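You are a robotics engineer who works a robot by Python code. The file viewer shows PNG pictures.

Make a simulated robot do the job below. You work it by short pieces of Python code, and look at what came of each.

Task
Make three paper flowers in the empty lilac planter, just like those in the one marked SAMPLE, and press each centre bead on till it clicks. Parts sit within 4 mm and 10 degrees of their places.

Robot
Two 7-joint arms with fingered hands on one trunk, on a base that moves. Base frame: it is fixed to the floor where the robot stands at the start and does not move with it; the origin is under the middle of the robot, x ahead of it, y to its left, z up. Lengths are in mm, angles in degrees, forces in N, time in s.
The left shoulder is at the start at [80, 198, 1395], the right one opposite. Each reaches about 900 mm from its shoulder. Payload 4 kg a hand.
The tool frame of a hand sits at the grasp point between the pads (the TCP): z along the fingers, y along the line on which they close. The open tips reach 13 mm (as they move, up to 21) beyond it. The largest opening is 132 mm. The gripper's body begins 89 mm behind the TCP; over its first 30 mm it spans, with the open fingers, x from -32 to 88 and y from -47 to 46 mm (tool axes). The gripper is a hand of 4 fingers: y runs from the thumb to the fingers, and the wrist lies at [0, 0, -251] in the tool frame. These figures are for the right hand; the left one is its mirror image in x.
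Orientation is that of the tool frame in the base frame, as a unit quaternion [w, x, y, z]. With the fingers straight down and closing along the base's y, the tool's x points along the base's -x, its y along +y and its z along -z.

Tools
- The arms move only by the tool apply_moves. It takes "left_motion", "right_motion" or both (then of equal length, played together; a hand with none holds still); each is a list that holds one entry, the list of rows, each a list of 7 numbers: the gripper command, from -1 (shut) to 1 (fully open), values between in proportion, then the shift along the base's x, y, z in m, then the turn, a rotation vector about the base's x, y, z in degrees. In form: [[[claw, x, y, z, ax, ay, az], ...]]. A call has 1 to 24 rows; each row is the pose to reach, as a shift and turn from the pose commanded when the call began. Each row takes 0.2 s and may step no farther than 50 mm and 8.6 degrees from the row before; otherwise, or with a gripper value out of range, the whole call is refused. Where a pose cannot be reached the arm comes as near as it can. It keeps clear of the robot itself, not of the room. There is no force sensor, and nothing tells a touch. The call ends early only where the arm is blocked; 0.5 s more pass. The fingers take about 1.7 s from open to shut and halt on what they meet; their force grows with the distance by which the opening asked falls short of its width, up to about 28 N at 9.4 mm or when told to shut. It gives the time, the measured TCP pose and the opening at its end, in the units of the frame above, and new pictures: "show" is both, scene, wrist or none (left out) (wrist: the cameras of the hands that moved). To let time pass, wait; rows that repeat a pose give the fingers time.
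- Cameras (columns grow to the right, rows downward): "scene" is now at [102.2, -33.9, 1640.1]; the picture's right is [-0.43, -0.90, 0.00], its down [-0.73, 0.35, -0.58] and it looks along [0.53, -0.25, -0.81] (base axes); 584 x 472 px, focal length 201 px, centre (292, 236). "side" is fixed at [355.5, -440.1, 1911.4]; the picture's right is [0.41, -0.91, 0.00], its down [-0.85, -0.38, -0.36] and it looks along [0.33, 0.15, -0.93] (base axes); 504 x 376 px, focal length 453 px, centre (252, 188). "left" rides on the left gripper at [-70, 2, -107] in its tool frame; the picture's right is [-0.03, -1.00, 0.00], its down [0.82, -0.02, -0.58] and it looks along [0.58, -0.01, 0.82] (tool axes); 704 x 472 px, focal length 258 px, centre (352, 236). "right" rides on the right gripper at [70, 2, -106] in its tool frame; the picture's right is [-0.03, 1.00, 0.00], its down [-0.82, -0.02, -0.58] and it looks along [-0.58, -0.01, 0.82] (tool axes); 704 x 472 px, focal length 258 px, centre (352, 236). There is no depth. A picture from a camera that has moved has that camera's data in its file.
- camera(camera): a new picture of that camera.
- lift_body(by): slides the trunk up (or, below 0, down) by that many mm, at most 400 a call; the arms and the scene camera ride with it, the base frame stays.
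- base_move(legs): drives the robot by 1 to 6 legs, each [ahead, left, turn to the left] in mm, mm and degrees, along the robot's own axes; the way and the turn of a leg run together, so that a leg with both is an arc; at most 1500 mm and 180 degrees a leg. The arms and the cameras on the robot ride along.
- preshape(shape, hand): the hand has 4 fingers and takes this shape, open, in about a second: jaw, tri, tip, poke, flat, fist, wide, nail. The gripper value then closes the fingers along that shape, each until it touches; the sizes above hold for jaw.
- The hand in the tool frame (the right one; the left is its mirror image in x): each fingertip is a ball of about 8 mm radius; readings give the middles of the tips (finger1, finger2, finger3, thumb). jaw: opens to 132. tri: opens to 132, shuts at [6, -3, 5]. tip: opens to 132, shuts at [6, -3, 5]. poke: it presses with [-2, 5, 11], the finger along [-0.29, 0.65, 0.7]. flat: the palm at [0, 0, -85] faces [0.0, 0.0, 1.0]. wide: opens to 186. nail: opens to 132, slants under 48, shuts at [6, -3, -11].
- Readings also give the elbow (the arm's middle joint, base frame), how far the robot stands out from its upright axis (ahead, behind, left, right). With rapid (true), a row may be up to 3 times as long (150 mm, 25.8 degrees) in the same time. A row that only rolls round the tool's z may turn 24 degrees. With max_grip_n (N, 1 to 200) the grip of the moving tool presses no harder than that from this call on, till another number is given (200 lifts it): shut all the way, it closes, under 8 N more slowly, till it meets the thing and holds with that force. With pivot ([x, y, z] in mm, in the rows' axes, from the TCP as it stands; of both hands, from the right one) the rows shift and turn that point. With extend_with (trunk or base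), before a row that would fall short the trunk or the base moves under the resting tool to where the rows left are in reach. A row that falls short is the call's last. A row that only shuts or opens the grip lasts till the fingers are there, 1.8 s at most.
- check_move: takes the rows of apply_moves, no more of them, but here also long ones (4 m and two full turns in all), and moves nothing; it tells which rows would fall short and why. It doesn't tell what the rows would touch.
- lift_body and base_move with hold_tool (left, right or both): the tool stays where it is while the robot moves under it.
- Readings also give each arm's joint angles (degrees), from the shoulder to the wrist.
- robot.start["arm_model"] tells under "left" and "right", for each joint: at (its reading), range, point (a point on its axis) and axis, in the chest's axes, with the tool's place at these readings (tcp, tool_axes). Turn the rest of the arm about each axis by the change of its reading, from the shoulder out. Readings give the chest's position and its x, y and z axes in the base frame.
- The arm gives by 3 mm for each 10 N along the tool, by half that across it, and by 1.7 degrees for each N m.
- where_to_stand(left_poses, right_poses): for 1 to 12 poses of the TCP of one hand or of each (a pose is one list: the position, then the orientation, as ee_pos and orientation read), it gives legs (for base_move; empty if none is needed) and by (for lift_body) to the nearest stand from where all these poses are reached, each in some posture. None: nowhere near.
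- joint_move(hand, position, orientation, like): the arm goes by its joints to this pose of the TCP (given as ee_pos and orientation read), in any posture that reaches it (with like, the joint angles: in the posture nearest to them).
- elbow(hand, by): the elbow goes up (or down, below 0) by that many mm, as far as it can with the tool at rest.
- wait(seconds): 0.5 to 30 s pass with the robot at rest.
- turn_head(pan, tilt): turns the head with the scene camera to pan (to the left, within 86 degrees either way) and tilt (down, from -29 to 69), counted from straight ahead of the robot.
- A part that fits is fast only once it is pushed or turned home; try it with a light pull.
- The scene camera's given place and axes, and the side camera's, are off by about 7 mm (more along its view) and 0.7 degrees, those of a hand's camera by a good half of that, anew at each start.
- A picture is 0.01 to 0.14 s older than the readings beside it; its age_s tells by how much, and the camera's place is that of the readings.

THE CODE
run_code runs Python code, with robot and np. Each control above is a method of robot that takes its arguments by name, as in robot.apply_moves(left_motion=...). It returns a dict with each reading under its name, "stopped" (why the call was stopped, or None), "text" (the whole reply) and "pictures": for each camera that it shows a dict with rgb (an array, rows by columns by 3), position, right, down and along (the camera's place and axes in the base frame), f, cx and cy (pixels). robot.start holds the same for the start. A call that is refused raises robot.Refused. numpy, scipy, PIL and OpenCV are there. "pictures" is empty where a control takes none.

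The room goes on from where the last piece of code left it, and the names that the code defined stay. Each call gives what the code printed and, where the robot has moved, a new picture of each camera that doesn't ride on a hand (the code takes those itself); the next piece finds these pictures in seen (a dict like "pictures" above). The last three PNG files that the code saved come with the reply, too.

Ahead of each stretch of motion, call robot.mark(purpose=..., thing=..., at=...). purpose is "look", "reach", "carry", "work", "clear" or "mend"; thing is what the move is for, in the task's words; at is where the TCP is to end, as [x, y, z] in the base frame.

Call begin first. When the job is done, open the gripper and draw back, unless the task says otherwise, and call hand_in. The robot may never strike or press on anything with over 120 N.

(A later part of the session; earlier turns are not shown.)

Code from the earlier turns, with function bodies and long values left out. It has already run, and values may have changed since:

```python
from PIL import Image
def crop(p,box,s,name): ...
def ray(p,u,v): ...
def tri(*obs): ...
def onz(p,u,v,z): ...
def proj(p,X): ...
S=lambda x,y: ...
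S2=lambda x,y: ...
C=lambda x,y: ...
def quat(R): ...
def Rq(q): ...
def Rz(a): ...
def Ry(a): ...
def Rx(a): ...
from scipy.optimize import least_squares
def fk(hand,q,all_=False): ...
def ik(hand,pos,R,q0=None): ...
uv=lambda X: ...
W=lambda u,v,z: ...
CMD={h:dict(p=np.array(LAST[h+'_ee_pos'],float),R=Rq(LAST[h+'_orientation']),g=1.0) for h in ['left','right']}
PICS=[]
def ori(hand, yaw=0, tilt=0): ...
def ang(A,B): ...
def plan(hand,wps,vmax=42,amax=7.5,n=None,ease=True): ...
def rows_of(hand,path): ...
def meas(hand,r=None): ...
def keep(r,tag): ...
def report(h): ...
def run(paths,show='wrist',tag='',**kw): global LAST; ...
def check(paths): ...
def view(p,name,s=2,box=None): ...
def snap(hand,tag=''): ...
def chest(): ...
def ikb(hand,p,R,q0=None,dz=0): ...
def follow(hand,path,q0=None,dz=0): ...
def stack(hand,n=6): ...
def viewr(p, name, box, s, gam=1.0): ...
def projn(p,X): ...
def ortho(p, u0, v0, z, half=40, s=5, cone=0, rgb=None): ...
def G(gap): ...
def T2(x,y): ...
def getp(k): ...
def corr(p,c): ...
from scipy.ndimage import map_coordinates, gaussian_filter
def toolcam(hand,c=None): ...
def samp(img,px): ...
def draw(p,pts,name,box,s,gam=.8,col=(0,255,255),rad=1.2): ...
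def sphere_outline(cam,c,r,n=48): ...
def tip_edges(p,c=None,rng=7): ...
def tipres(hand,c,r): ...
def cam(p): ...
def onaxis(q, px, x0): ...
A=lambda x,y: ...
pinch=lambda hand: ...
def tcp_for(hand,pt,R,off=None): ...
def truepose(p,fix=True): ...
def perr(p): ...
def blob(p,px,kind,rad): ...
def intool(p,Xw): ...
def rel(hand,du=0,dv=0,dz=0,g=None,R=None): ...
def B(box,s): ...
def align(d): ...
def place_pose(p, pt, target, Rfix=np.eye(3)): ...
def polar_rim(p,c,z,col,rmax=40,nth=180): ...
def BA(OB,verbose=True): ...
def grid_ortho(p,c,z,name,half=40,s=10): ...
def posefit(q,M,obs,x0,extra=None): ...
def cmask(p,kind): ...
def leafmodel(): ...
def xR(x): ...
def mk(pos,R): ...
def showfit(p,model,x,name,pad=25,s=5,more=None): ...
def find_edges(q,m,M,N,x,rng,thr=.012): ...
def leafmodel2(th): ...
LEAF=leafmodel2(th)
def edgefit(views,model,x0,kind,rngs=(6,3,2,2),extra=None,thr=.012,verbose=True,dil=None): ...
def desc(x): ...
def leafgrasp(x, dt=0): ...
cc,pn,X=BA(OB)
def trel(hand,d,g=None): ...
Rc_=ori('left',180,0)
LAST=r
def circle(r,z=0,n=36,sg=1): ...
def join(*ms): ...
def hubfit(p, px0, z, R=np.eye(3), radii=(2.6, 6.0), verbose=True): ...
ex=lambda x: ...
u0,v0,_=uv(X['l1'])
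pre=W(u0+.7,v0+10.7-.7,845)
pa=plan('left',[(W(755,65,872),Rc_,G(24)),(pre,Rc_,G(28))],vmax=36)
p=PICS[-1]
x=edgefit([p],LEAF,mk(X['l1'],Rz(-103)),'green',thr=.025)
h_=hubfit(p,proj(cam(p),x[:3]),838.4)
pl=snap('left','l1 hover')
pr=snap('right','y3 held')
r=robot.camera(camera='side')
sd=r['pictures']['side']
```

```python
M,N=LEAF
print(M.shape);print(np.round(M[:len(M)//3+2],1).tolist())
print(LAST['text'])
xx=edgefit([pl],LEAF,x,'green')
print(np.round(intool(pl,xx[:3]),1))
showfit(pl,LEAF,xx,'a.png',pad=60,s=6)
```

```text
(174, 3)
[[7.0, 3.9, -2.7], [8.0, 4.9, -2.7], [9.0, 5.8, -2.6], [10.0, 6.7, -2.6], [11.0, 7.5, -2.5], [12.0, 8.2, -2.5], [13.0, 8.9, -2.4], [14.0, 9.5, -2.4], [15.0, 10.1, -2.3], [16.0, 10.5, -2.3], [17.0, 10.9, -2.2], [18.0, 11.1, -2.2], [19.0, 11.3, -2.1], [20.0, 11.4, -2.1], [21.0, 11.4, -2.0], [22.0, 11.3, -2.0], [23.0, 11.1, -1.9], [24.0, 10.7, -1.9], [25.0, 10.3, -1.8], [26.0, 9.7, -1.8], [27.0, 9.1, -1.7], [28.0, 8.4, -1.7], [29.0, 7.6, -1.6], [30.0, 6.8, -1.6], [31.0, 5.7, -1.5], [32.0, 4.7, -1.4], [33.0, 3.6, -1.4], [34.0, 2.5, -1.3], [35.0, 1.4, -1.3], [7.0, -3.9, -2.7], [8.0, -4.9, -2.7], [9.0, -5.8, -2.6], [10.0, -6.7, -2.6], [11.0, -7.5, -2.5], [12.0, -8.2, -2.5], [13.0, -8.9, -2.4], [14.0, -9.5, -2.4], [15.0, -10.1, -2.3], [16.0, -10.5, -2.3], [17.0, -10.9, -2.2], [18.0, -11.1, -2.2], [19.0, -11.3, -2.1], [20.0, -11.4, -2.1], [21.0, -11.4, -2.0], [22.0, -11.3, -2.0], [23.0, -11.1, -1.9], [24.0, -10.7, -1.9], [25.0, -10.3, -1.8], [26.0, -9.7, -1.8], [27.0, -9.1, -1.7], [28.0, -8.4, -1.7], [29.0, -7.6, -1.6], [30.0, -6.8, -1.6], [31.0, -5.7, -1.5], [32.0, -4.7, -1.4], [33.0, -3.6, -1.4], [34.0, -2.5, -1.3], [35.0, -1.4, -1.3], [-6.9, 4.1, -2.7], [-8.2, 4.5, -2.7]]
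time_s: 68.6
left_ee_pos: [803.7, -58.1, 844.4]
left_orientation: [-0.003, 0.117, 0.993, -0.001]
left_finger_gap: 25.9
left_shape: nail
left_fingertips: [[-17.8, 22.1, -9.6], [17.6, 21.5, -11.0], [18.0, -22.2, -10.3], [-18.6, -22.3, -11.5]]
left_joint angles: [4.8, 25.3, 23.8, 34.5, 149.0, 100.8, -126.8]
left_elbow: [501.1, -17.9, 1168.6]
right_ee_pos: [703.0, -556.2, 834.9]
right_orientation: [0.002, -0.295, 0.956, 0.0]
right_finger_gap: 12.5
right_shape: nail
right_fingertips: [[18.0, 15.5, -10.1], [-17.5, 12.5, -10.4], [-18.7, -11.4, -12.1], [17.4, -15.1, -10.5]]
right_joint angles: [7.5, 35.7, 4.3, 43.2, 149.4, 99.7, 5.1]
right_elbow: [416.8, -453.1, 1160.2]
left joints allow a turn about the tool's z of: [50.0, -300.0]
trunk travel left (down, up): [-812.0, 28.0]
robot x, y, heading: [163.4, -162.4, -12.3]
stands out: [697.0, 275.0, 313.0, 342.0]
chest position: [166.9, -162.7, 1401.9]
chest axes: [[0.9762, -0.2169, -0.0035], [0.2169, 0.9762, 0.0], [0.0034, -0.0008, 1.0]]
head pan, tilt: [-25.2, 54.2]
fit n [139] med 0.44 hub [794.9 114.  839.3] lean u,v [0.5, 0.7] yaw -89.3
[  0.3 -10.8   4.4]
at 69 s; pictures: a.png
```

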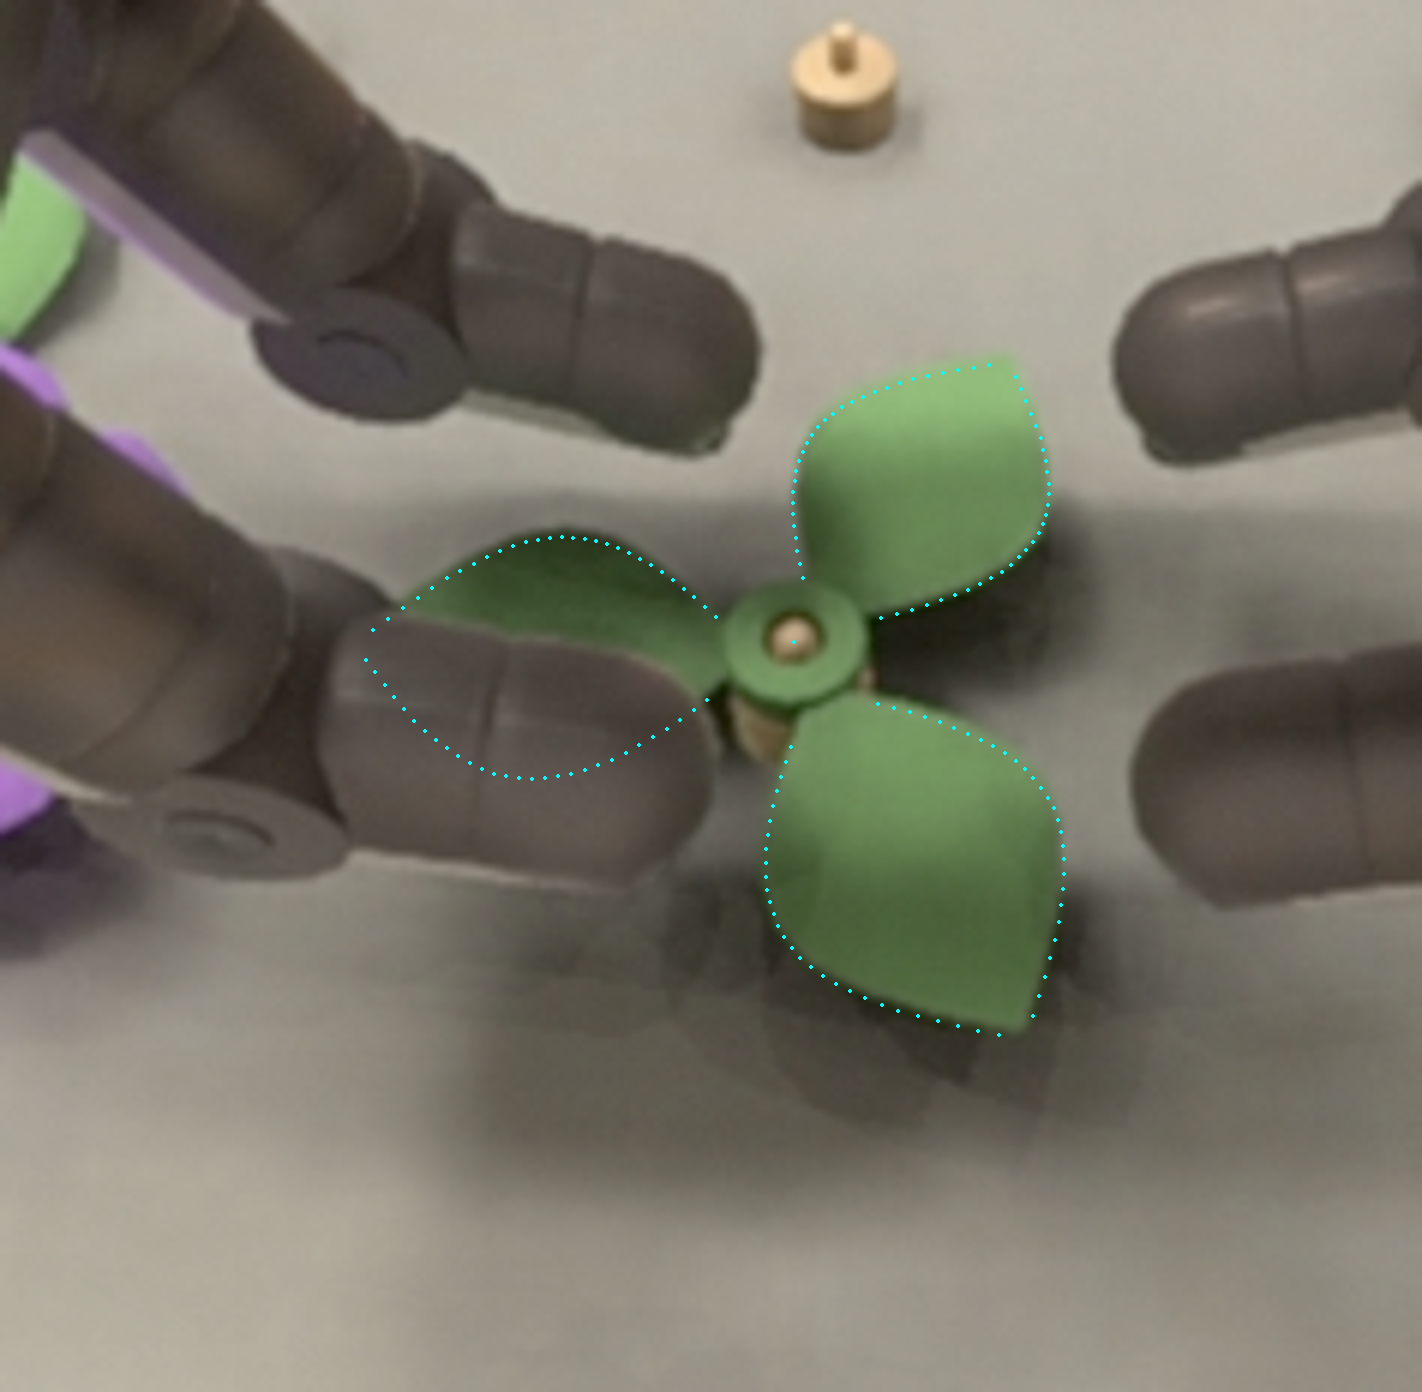

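```python
robot.mark(purpose='reach',thing='leaves for the first flower',at=(CMD['left']['p']+[0,0,-12.6]).tolist())
c=CMD['left']
path=[trel('left',(0.2,-0.2,8),G(27)),trel('left',(0.3,-0.3,12.4),G(25))]
r=run({'left':path},tag='l1 down')
pl=PICS[-1];xx=edgefit([pl],LEAF,xx,'green');print(np.round(intool(pl,xx[:3]),1),LAST['left_fingertips'])
showfit(pl,LEAF,xx,'a.png',pad=50,s=6)
```

```text
left t 69.4 uvz [795.3 124.6 832.4] err [-1.6  1.2 -0.2] rot [-0.09, 0.24, -0.44] gap 25.8 q [4.8, 26.8, 21.1, 33.4, 150.3, 97.7, -125.3] chest 1401.9
fit n [140] med 0.54 hub [795.4 113.  840.4] lean u,v [0.3, 0.6] yaw -89.7
[ -0.  -10.7  -8.6] [[-18.3, 21.2, -11.8], [17.2, 21.0, -11.2], [17.4, -21.2, -10.3], [-18.7, -21.5, -11.2]]
at 69 s; pictures: scene, side, a.png
```

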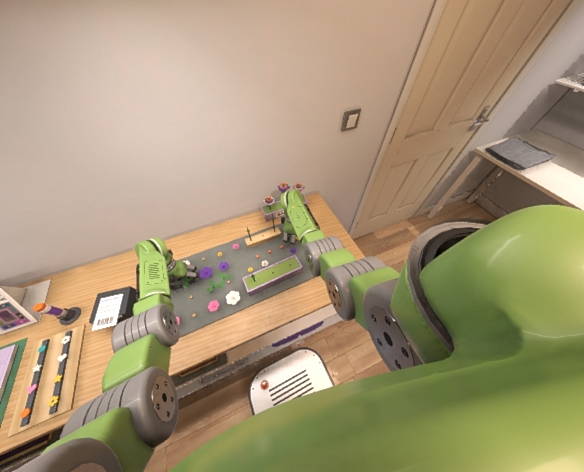

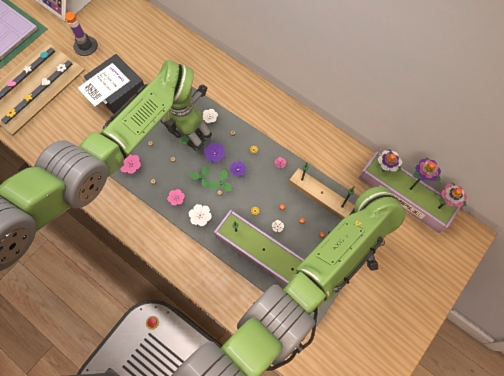

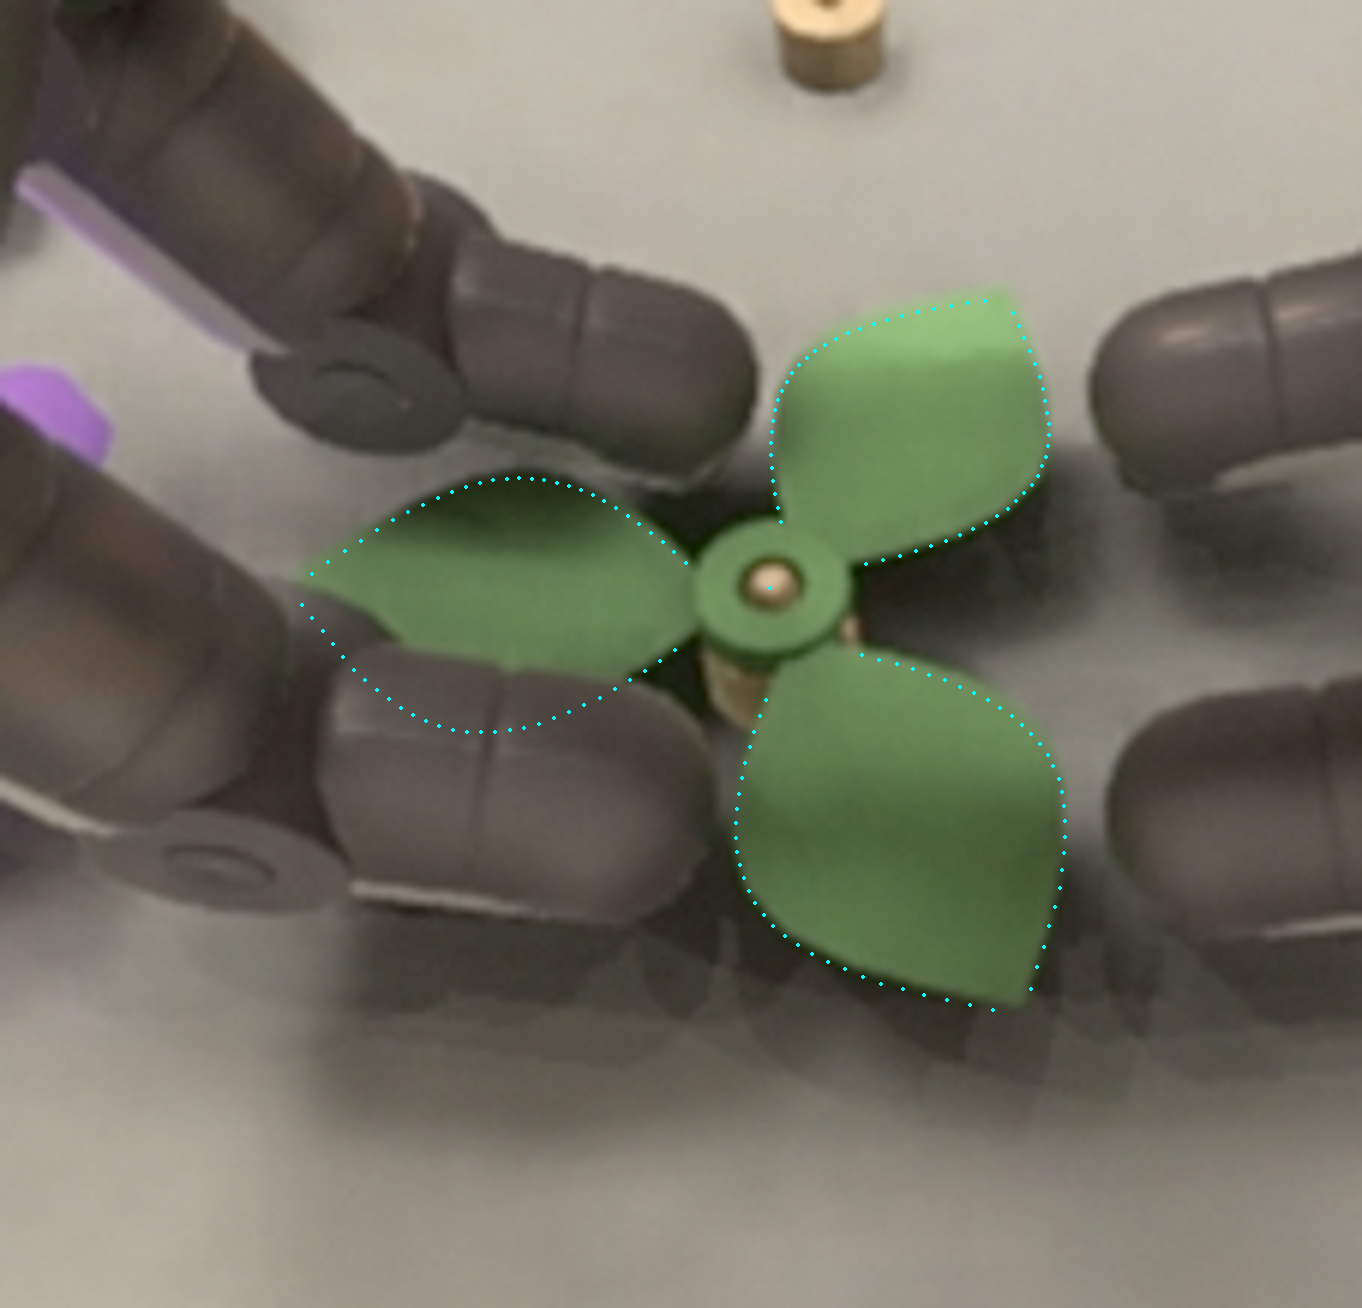

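```python
tp,Rt=truepose(pl)
Mt=(LEAF[0]@xR(xx).T+xx[:3]-tp)@Rt
def clear_at(sep,dy=0):
    out=[]
    for sx in(-18,18):
        for sy in(-1,1):
            c_=np.array([sx,sy*sep/2+dy]);m=Mt[np.abs(Mt[:,0])>11.6] if sy<0 else Mt
            m=Mt[(Mt[:,1]>-13.5)]
            d=np.linalg.norm(m[:,:2]-c_,axis=1);i=d.argmin();out.append((sx,sy,round(d[i],1),np.round(m[i],1).tolist()))
    return out
for s_ in(42.4,38,36,34): print(s_,clear_at(s_))
q=toolcam('left')
pts=np.vstack([sphere_outline(q,np.array([sx,sy*21.2,-11.]),8) for sx in(-18,18) for sy in(-1,1)])
draw(pl,pts,'a.png',(220,160,460,340),6,.6,rad=1.5)
```

```text
42.4 [(-18, -1, np.float64(9.5), [-18.1, -11.7, -6.2]), (-18, 1, np.float64(10.3), [-17.4, 10.9, -6.6]), (18, -1, np.float64(9.1), [18.0, -12.1, -6.3]), (18, 1, np.float64(10.7), [17.9, 10.5, -6.7])]
38 [(-18, -1, np.float64(7.3), [-18.1, -11.7, -6.2]), (-18, 1, np.float64(8.1), [-17.4, 10.9, -6.6]), (18, -1, np.float64(6.9), [18.0, -12.1, -6.3]), (18, 1, np.float64(8.5), [17.9, 10.5, -6.7])]
36 [(-18, -1, np.float64(6.3), [-18.1, -11.7, -6.2]), (-18, 1, np.float64(7.1), [-17.4, 10.9, -6.6]), (18, -1, np.float64(5.9), [18.0, -12.1, -6.3]), (18, 1, np.float64(7.5), [17.9, 10.5, -6.7])]
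34 [(-18, -1, np.float64(5.3), [-18.1, -11.7, -6.2]), (-18, 1, np.float64(6.1), [-17.4, 10.9, -6.6]), (18, -1, np.float64(4.9), [18.0, -12.1, -6.3]), (18, 1, np.float64(6.5), [17.9, 10.5, -6.7])]
at 69 s; pictures: a.png
```

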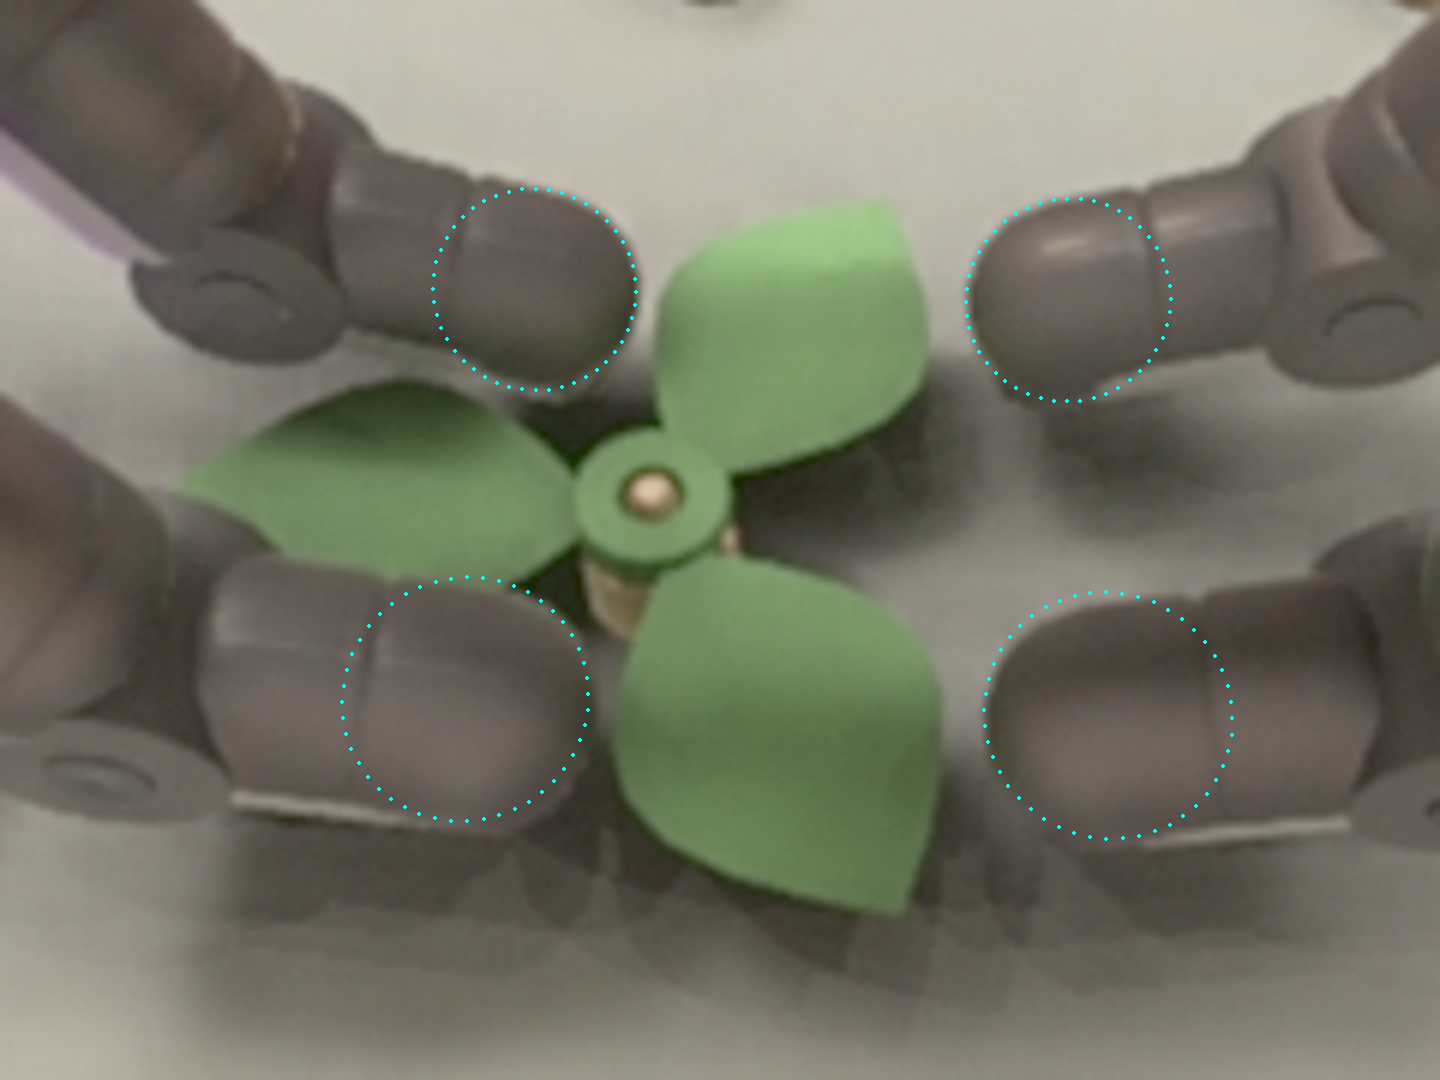

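```python
path=[trel('left',(0,-0.6,-0.6),G(21)),trel('left',(0,-0.6,-0.6),G(16))]
r=run({'left':path},tag='l1 close',max_grip_n=1.3)
pl=PICS[-1];xx=edgefit([pl],LEAF,xx,'green');print(np.round(intool(pl,xx[:3]),1),LAST['left_fingertips'])
showfit(pl,LEAF,xx,'a.png',pad=40,s=7)
```

```text
left t 71.0 uvz [796.5 124.5 833.5] err [-0.4  1.7  0.3] rot [-0.09, 0.24, -0.44] gap 18.8 q [4.7, 27.0, 21.1, 33.3, 150.3, 97.8, -125.3] chest 1401.9
fit n [142] med 0.59 hub [795.3 113.7 838.5] lean u,v [1.9, 1.2] yaw -91.0
[  1.2 -10.   -6.5] [[-18.0, 16.1, -10.4], [18.2, 17.4, -11.3], [18.2, -16.9, -11.2], [-19.1, -17.1, -10.6]]
at 71 s; pictures: scene, side, a.png
```

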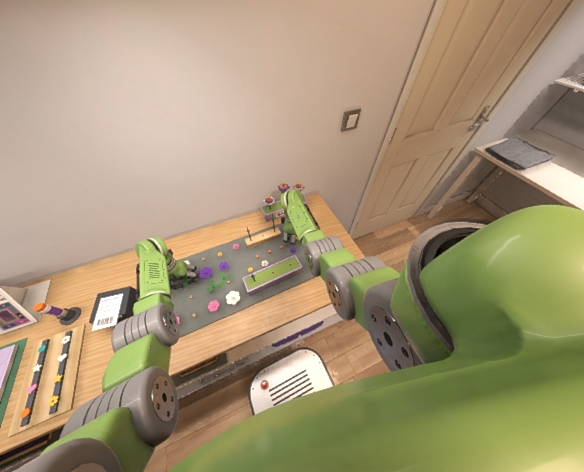

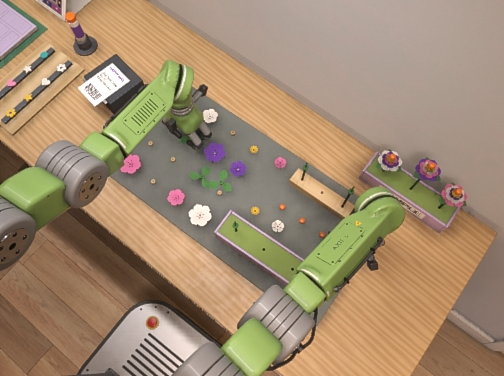

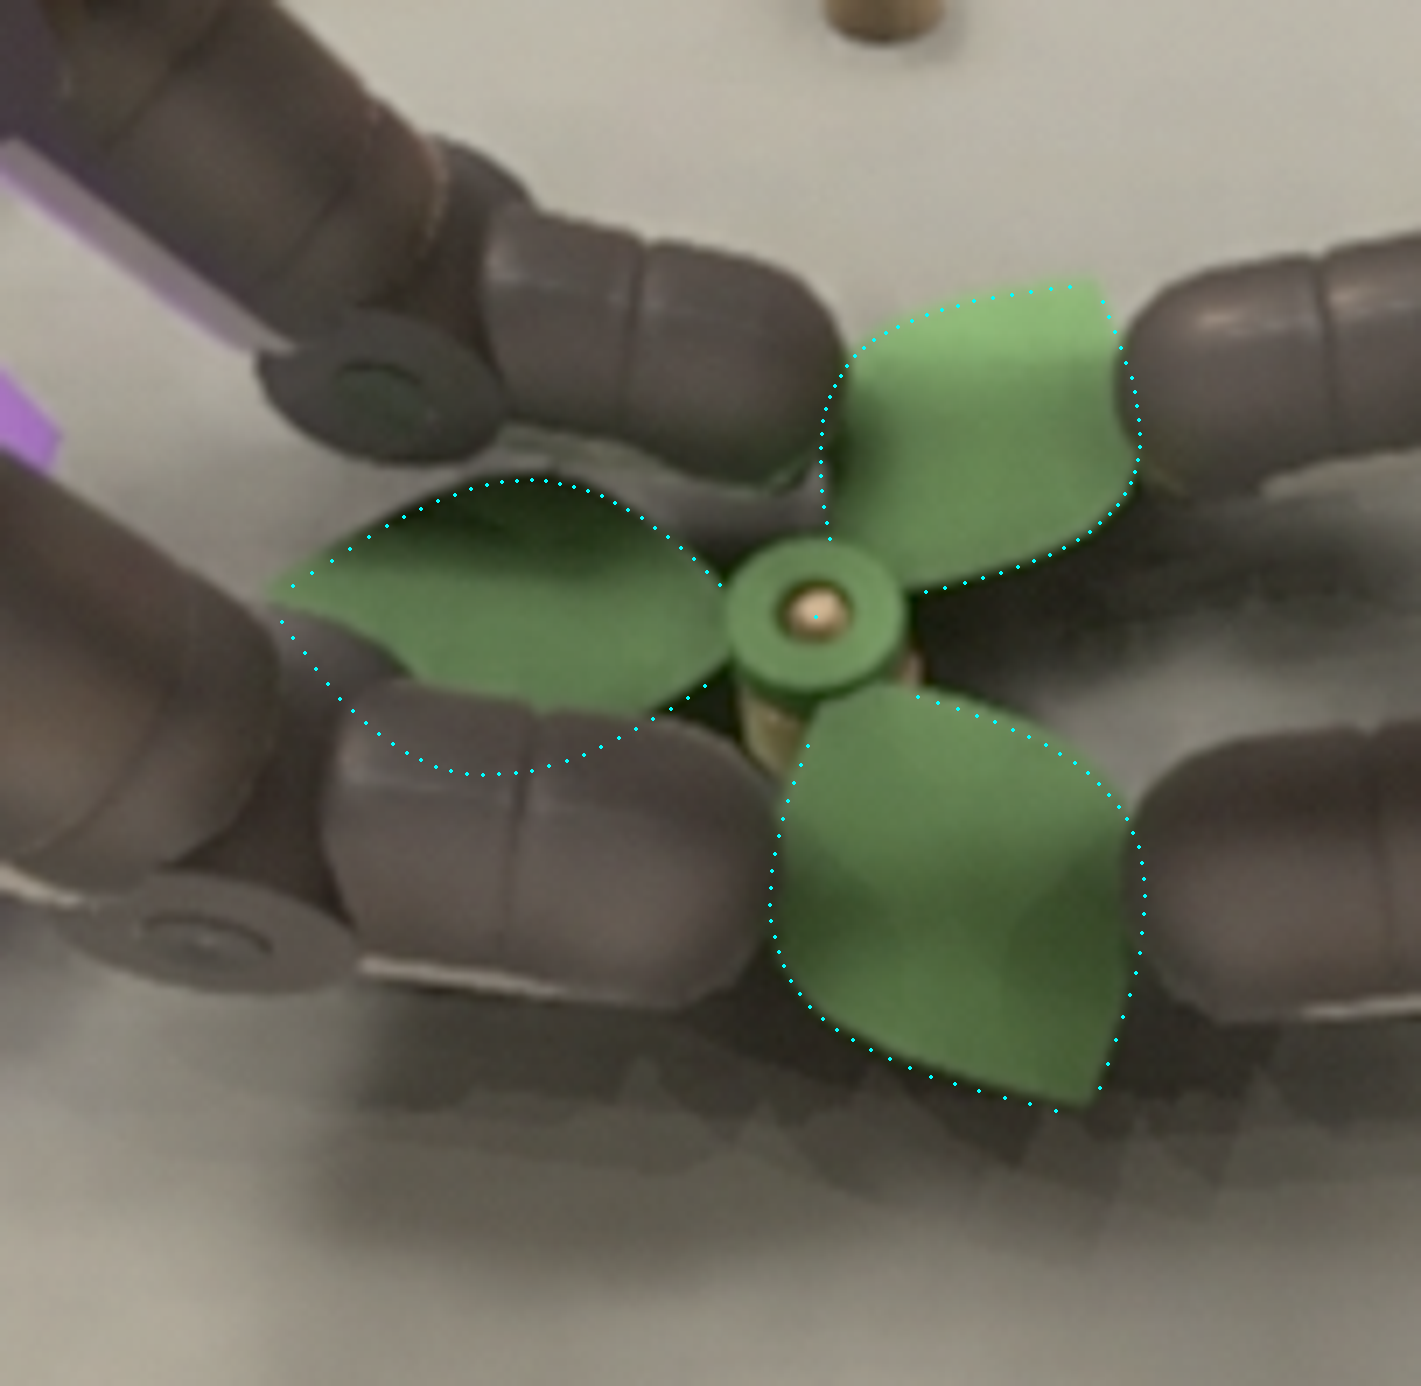

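```python
robot.mark(purpose='carry',thing='leaves for the first flower',at=W(656,-134,952).tolist())
path=[trel('left',(0,0,-z)) for z in (1,2.2,3.6,5.2,7.5)]
r=run({'left':path},tag='l1 lift')
pl=PICS[-1];xx0=xx.copy();xx0[2]+=7;xx=edgefit([pl],LEAF,xx0,'green');print(np.round(intool(pl,xx[:3]),1),LAST['left_fingertips'])
showfit(pl,LEAF,xx,'a.png',pad=40,s=7)
```

```text
left t 72.4 uvz [796.7 123.8 838.8] err [-0.2  1.  -1.9] rot [-0.09, 0.24, -0.44] gap 16.5 q [4.8, 26.1, 22.5, 34.0, 149.6, 99.3, -126.1] chest 1401.9
fit n [127] med 0.47 hub [793.9 114.9 842.7] lean u,v [3.2, 2.0] yaw -89.3
[ 1.3 -9.8 -3.9] [[-19.0, 16.3, -10.8], [17.8, 16.1, -11.0], [18.7, -15.4, -11.4], [-19.2, -15.5, -10.6]]
at 72 s; pictures: scene, side, a.png
```

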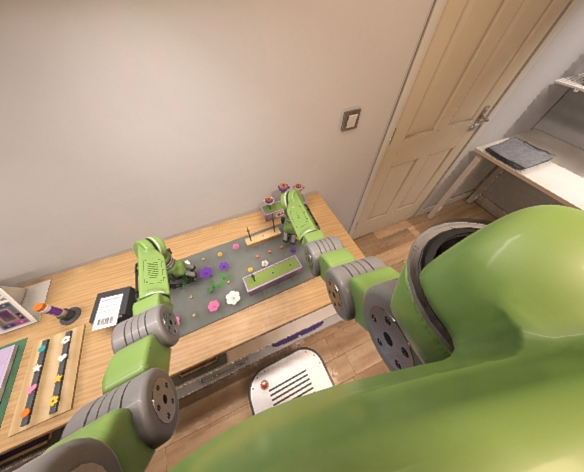

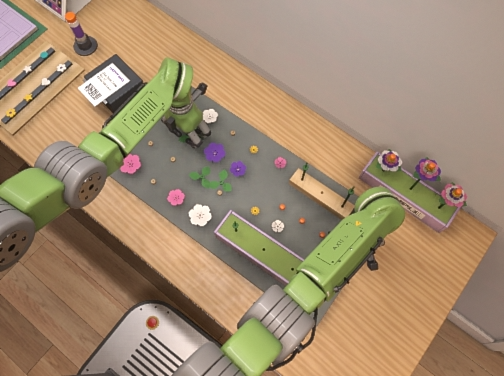

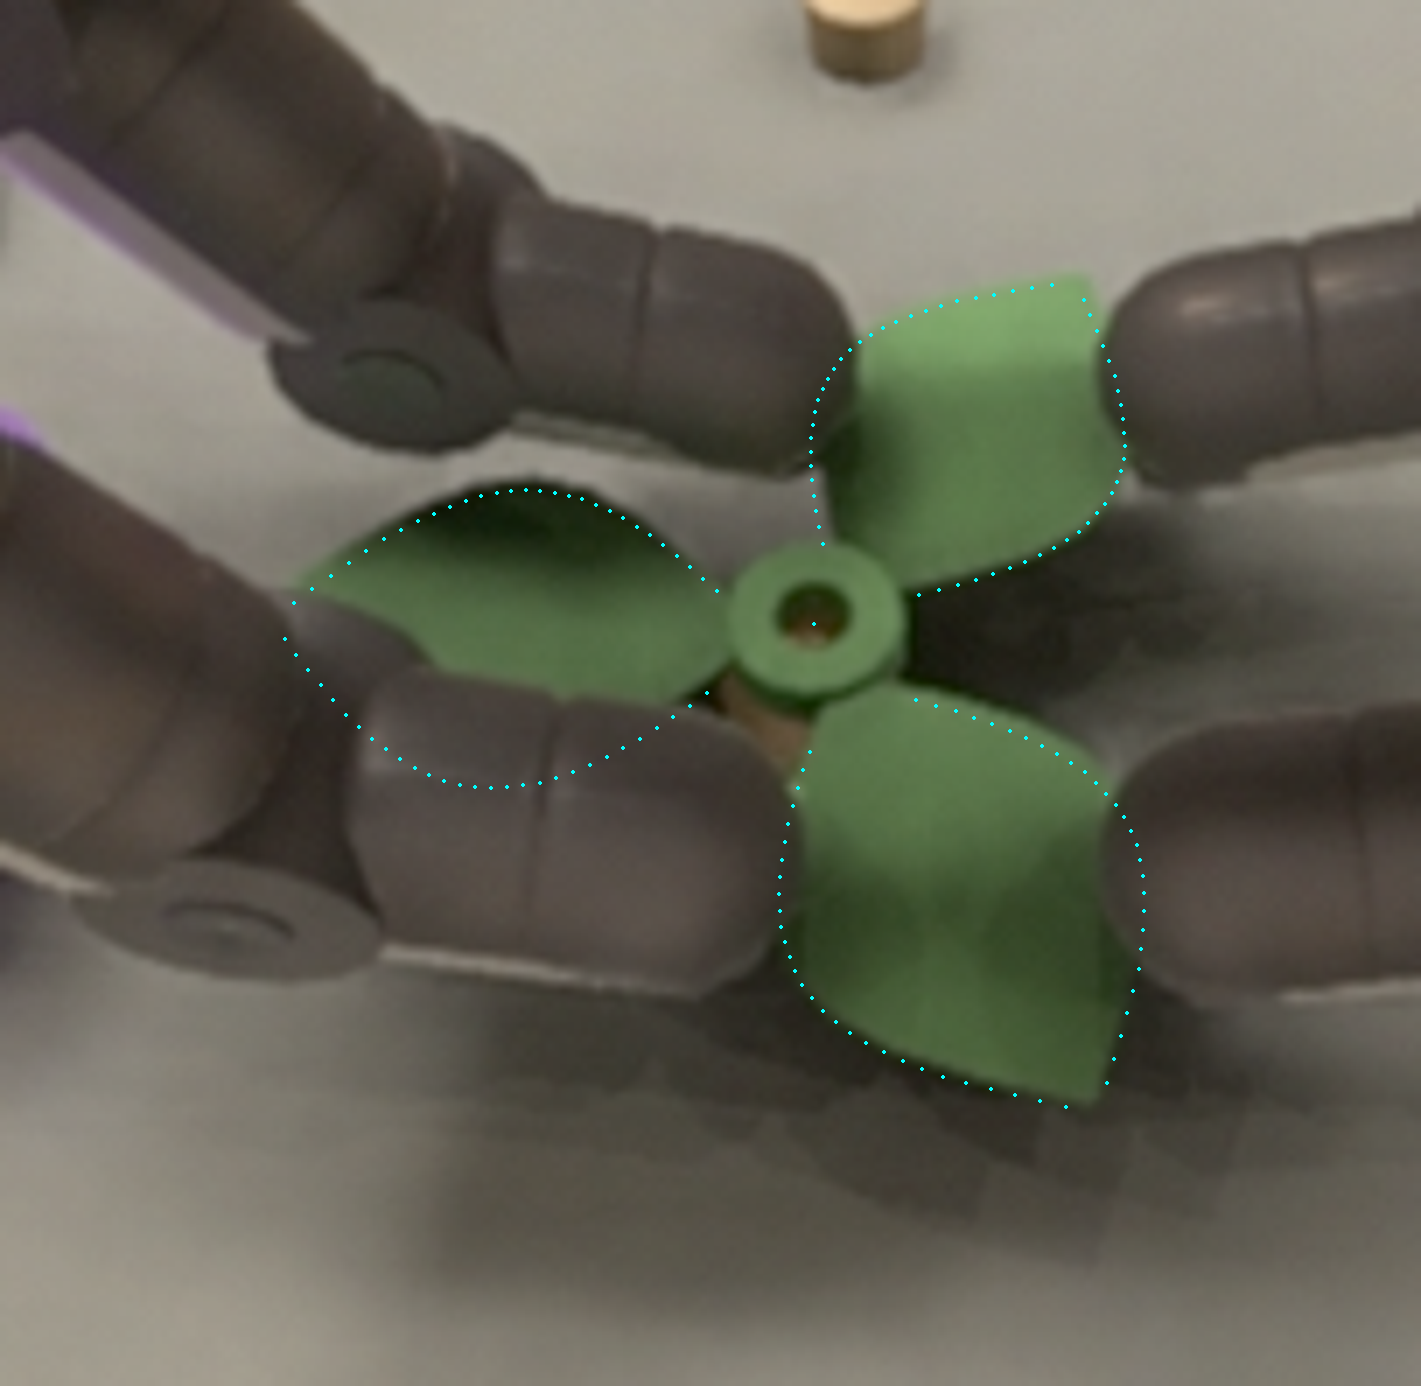

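```python
def hub_tool(p,x0,zt,radii=(2.6,6.0)):
    # hub centre in tool coordinates, on the plane tool z=zt
    q=toolcam(p['hand']);M,N=join(*[circle(r_) for r_ in radii]);x=mk(np.r_[x0[:2],zt],np.eye(3));img=gaussian_filter(p['rgb'].astype(float),(.4,.4,0))/255
    for rng in(3,2,1.5):
        ok,e_,n=find_edges(q,img,M,N,x,rng,.002);k=np.arange(len(M))//36
        def f(v): return (((projn(q,M+np.r_[v[:2],zt])-e_)*n).sum(1)+v[2:][k])[ok]
        s=least_squares(f,np.r_[x[:2],np.zeros(len(radii))],loss='cauchy',f_scale=.3);x[:2]=s.x[:2]
    return np.round(x[:3],2),np.round(projn(q,x[:3]),2),np.round(s.x[2:],2)
for p in PICS[-3:]: print(p['tag'],hub_tool(p,np.array([-.3,-10.4]),-8.))
ims=[viewr(p,None,(240,170,420,320),5,.6) for p in PICS[-2:]]
im=Image.new('RGB',(1800,750));[im.paste(a,(900*i,0)) for i,a in enumerate(ims)];im.save('a.png')
pr=snap('right');viewr(pr,'b.png',(0,0,140,90),8,.8)
```

```text
l1 down (array([  0.7, -10.7,  -8. ]), array([375.4, 229.7]), array([ 0. , -0.4]))
l1 close (array([ 0.7, -9.9, -8. ]), array([373.7, 229.6]), array([ 0. , -0.6]))
l1 lift (array([-0.6, -9.3, -8. ]), array([372.7, 227.2]), array([-0.3, -0.7]))
at 72 s; pictures: a.png, b.png
```

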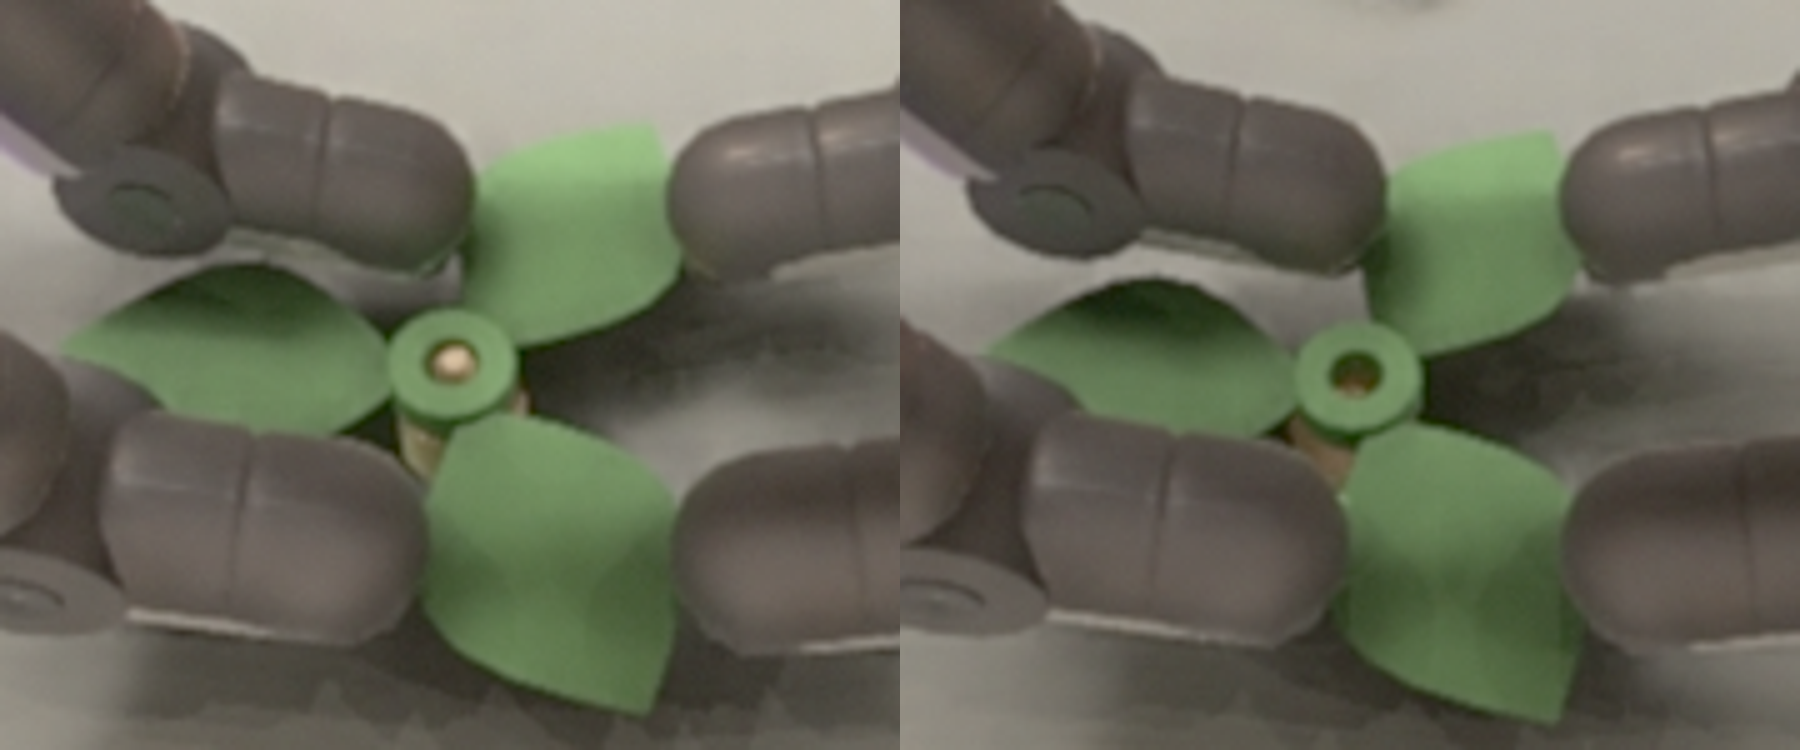

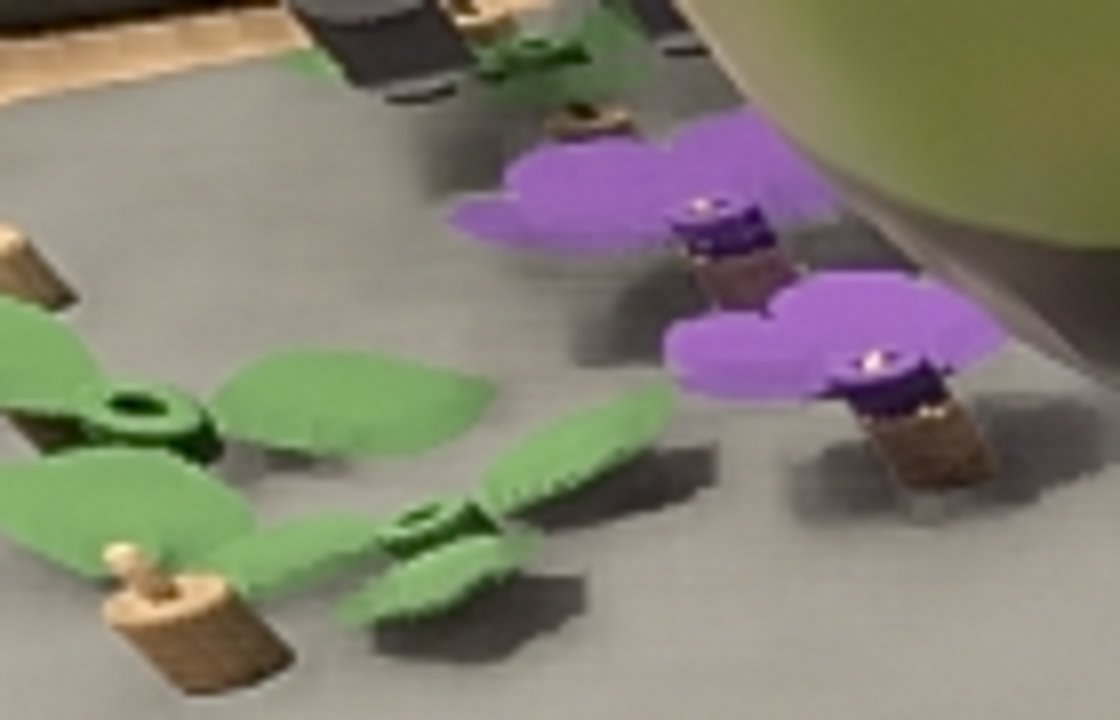

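```python
T1=W(655.8,-144.5,949.8)
Rl=CMD['left']['R'];hub_t=np.array([0.7,-9.3,-6.0])
goal=T1+[0,0,11]-Rl@hub_t+W(0.5,-1,0.5)
c=CMD['left']['p']
pL=plan('left',[(c+[0,0,14],),(W(775,85,905),),(W(700,-45,962),),(goal+W(4,8,4),),(goal,)],vmax=26)
cr=CMD['right']['p']
pR=plan('right',[(cr+[0,0,18],),(W(780,-372,905),ori('right',62,4)),(W(676,-305,948),ori('right',95,14))],vmax=24,amax=4.5,n=len(pL))
print(len(pL),len(pR));check({'left':pL,'right':pR})
```

```text
15 15
15 rows: every row is in reach
left fingertips at the last pose, as now bent (base frame): [[631.0, -268.0, 966.0], [596.0, -260.0, 966.0], [588.0, -291.0, 966.0], [624.0, -299.0, 966.0]]
right fingertips at the last pose, as now bent (base frame): [[573.0, -468.0, 955.0], [580.0, -434.0, 965.0], [605.0, -438.0, 966.0], [603.0, -472.0, 956.0]]
at 72 s; pictures: scene, side
```

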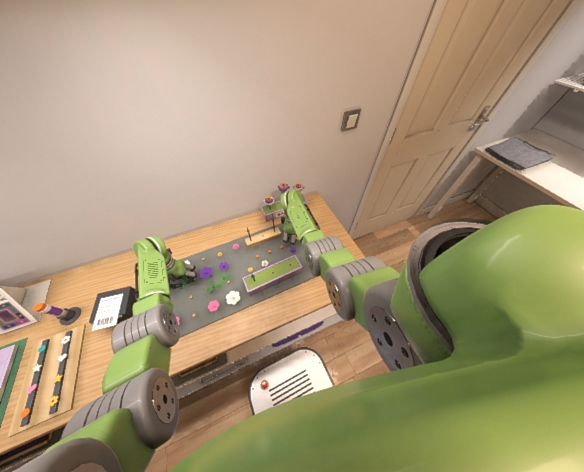

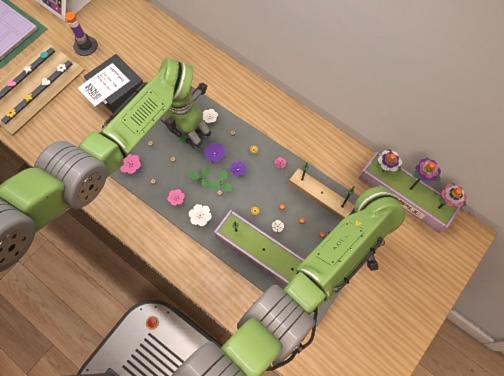

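```python
r=run({'left':pL,'right':pR},tag='l1 over')
pl=[p for p in PICS[-2:] if p['hand']=='left'][0];pr=[p for p in PICS[-2:] if p['hand']=='right'][0]
print(hub_tool(pl,np.array([-.6,-9.3]),-8.))
viewr(pl,'a.png',(240,170,440,340),7,.6);view(pr,'b.png',2)
px=projn(cam(pr),T1);cx_,cy_=704-px[0],472-px[1];bxr=(int(cx_)-60,int(cy_)-45,int(cx_)+60,int(cy_)+45);print(bxr)
viewr(pr,'c.png',bxr,12,.7)
```

```text
left t 76.0 uvz [ 656.1 -136.8  956.4] err [-0.9 -0.6  1.1] rot [0.03, 0.23, -0.44] gap 16.5 q [-29.6, -5.7, 54.5, 58.4, 128.4, 136.8, -112.8] chest 1403.5
right t 76.0 uvz [ 678.  -306.7  949.3] err [ 2.  -1.7  1.3] rot [0.15, -0.21, 0.29] gap 12.5 q [7.4, -7.2, 43.1, 74.6, 135.1, 147.7, -66.6] chest 1403.5
(array([-0.5, -9.9, -8. ]), array([373.9, 227.4]), array([-0.1, -0.7]))
(281, 83, 401, 173)
at 76 s; pictures: scene, side, a.png, b.png, c.png
```

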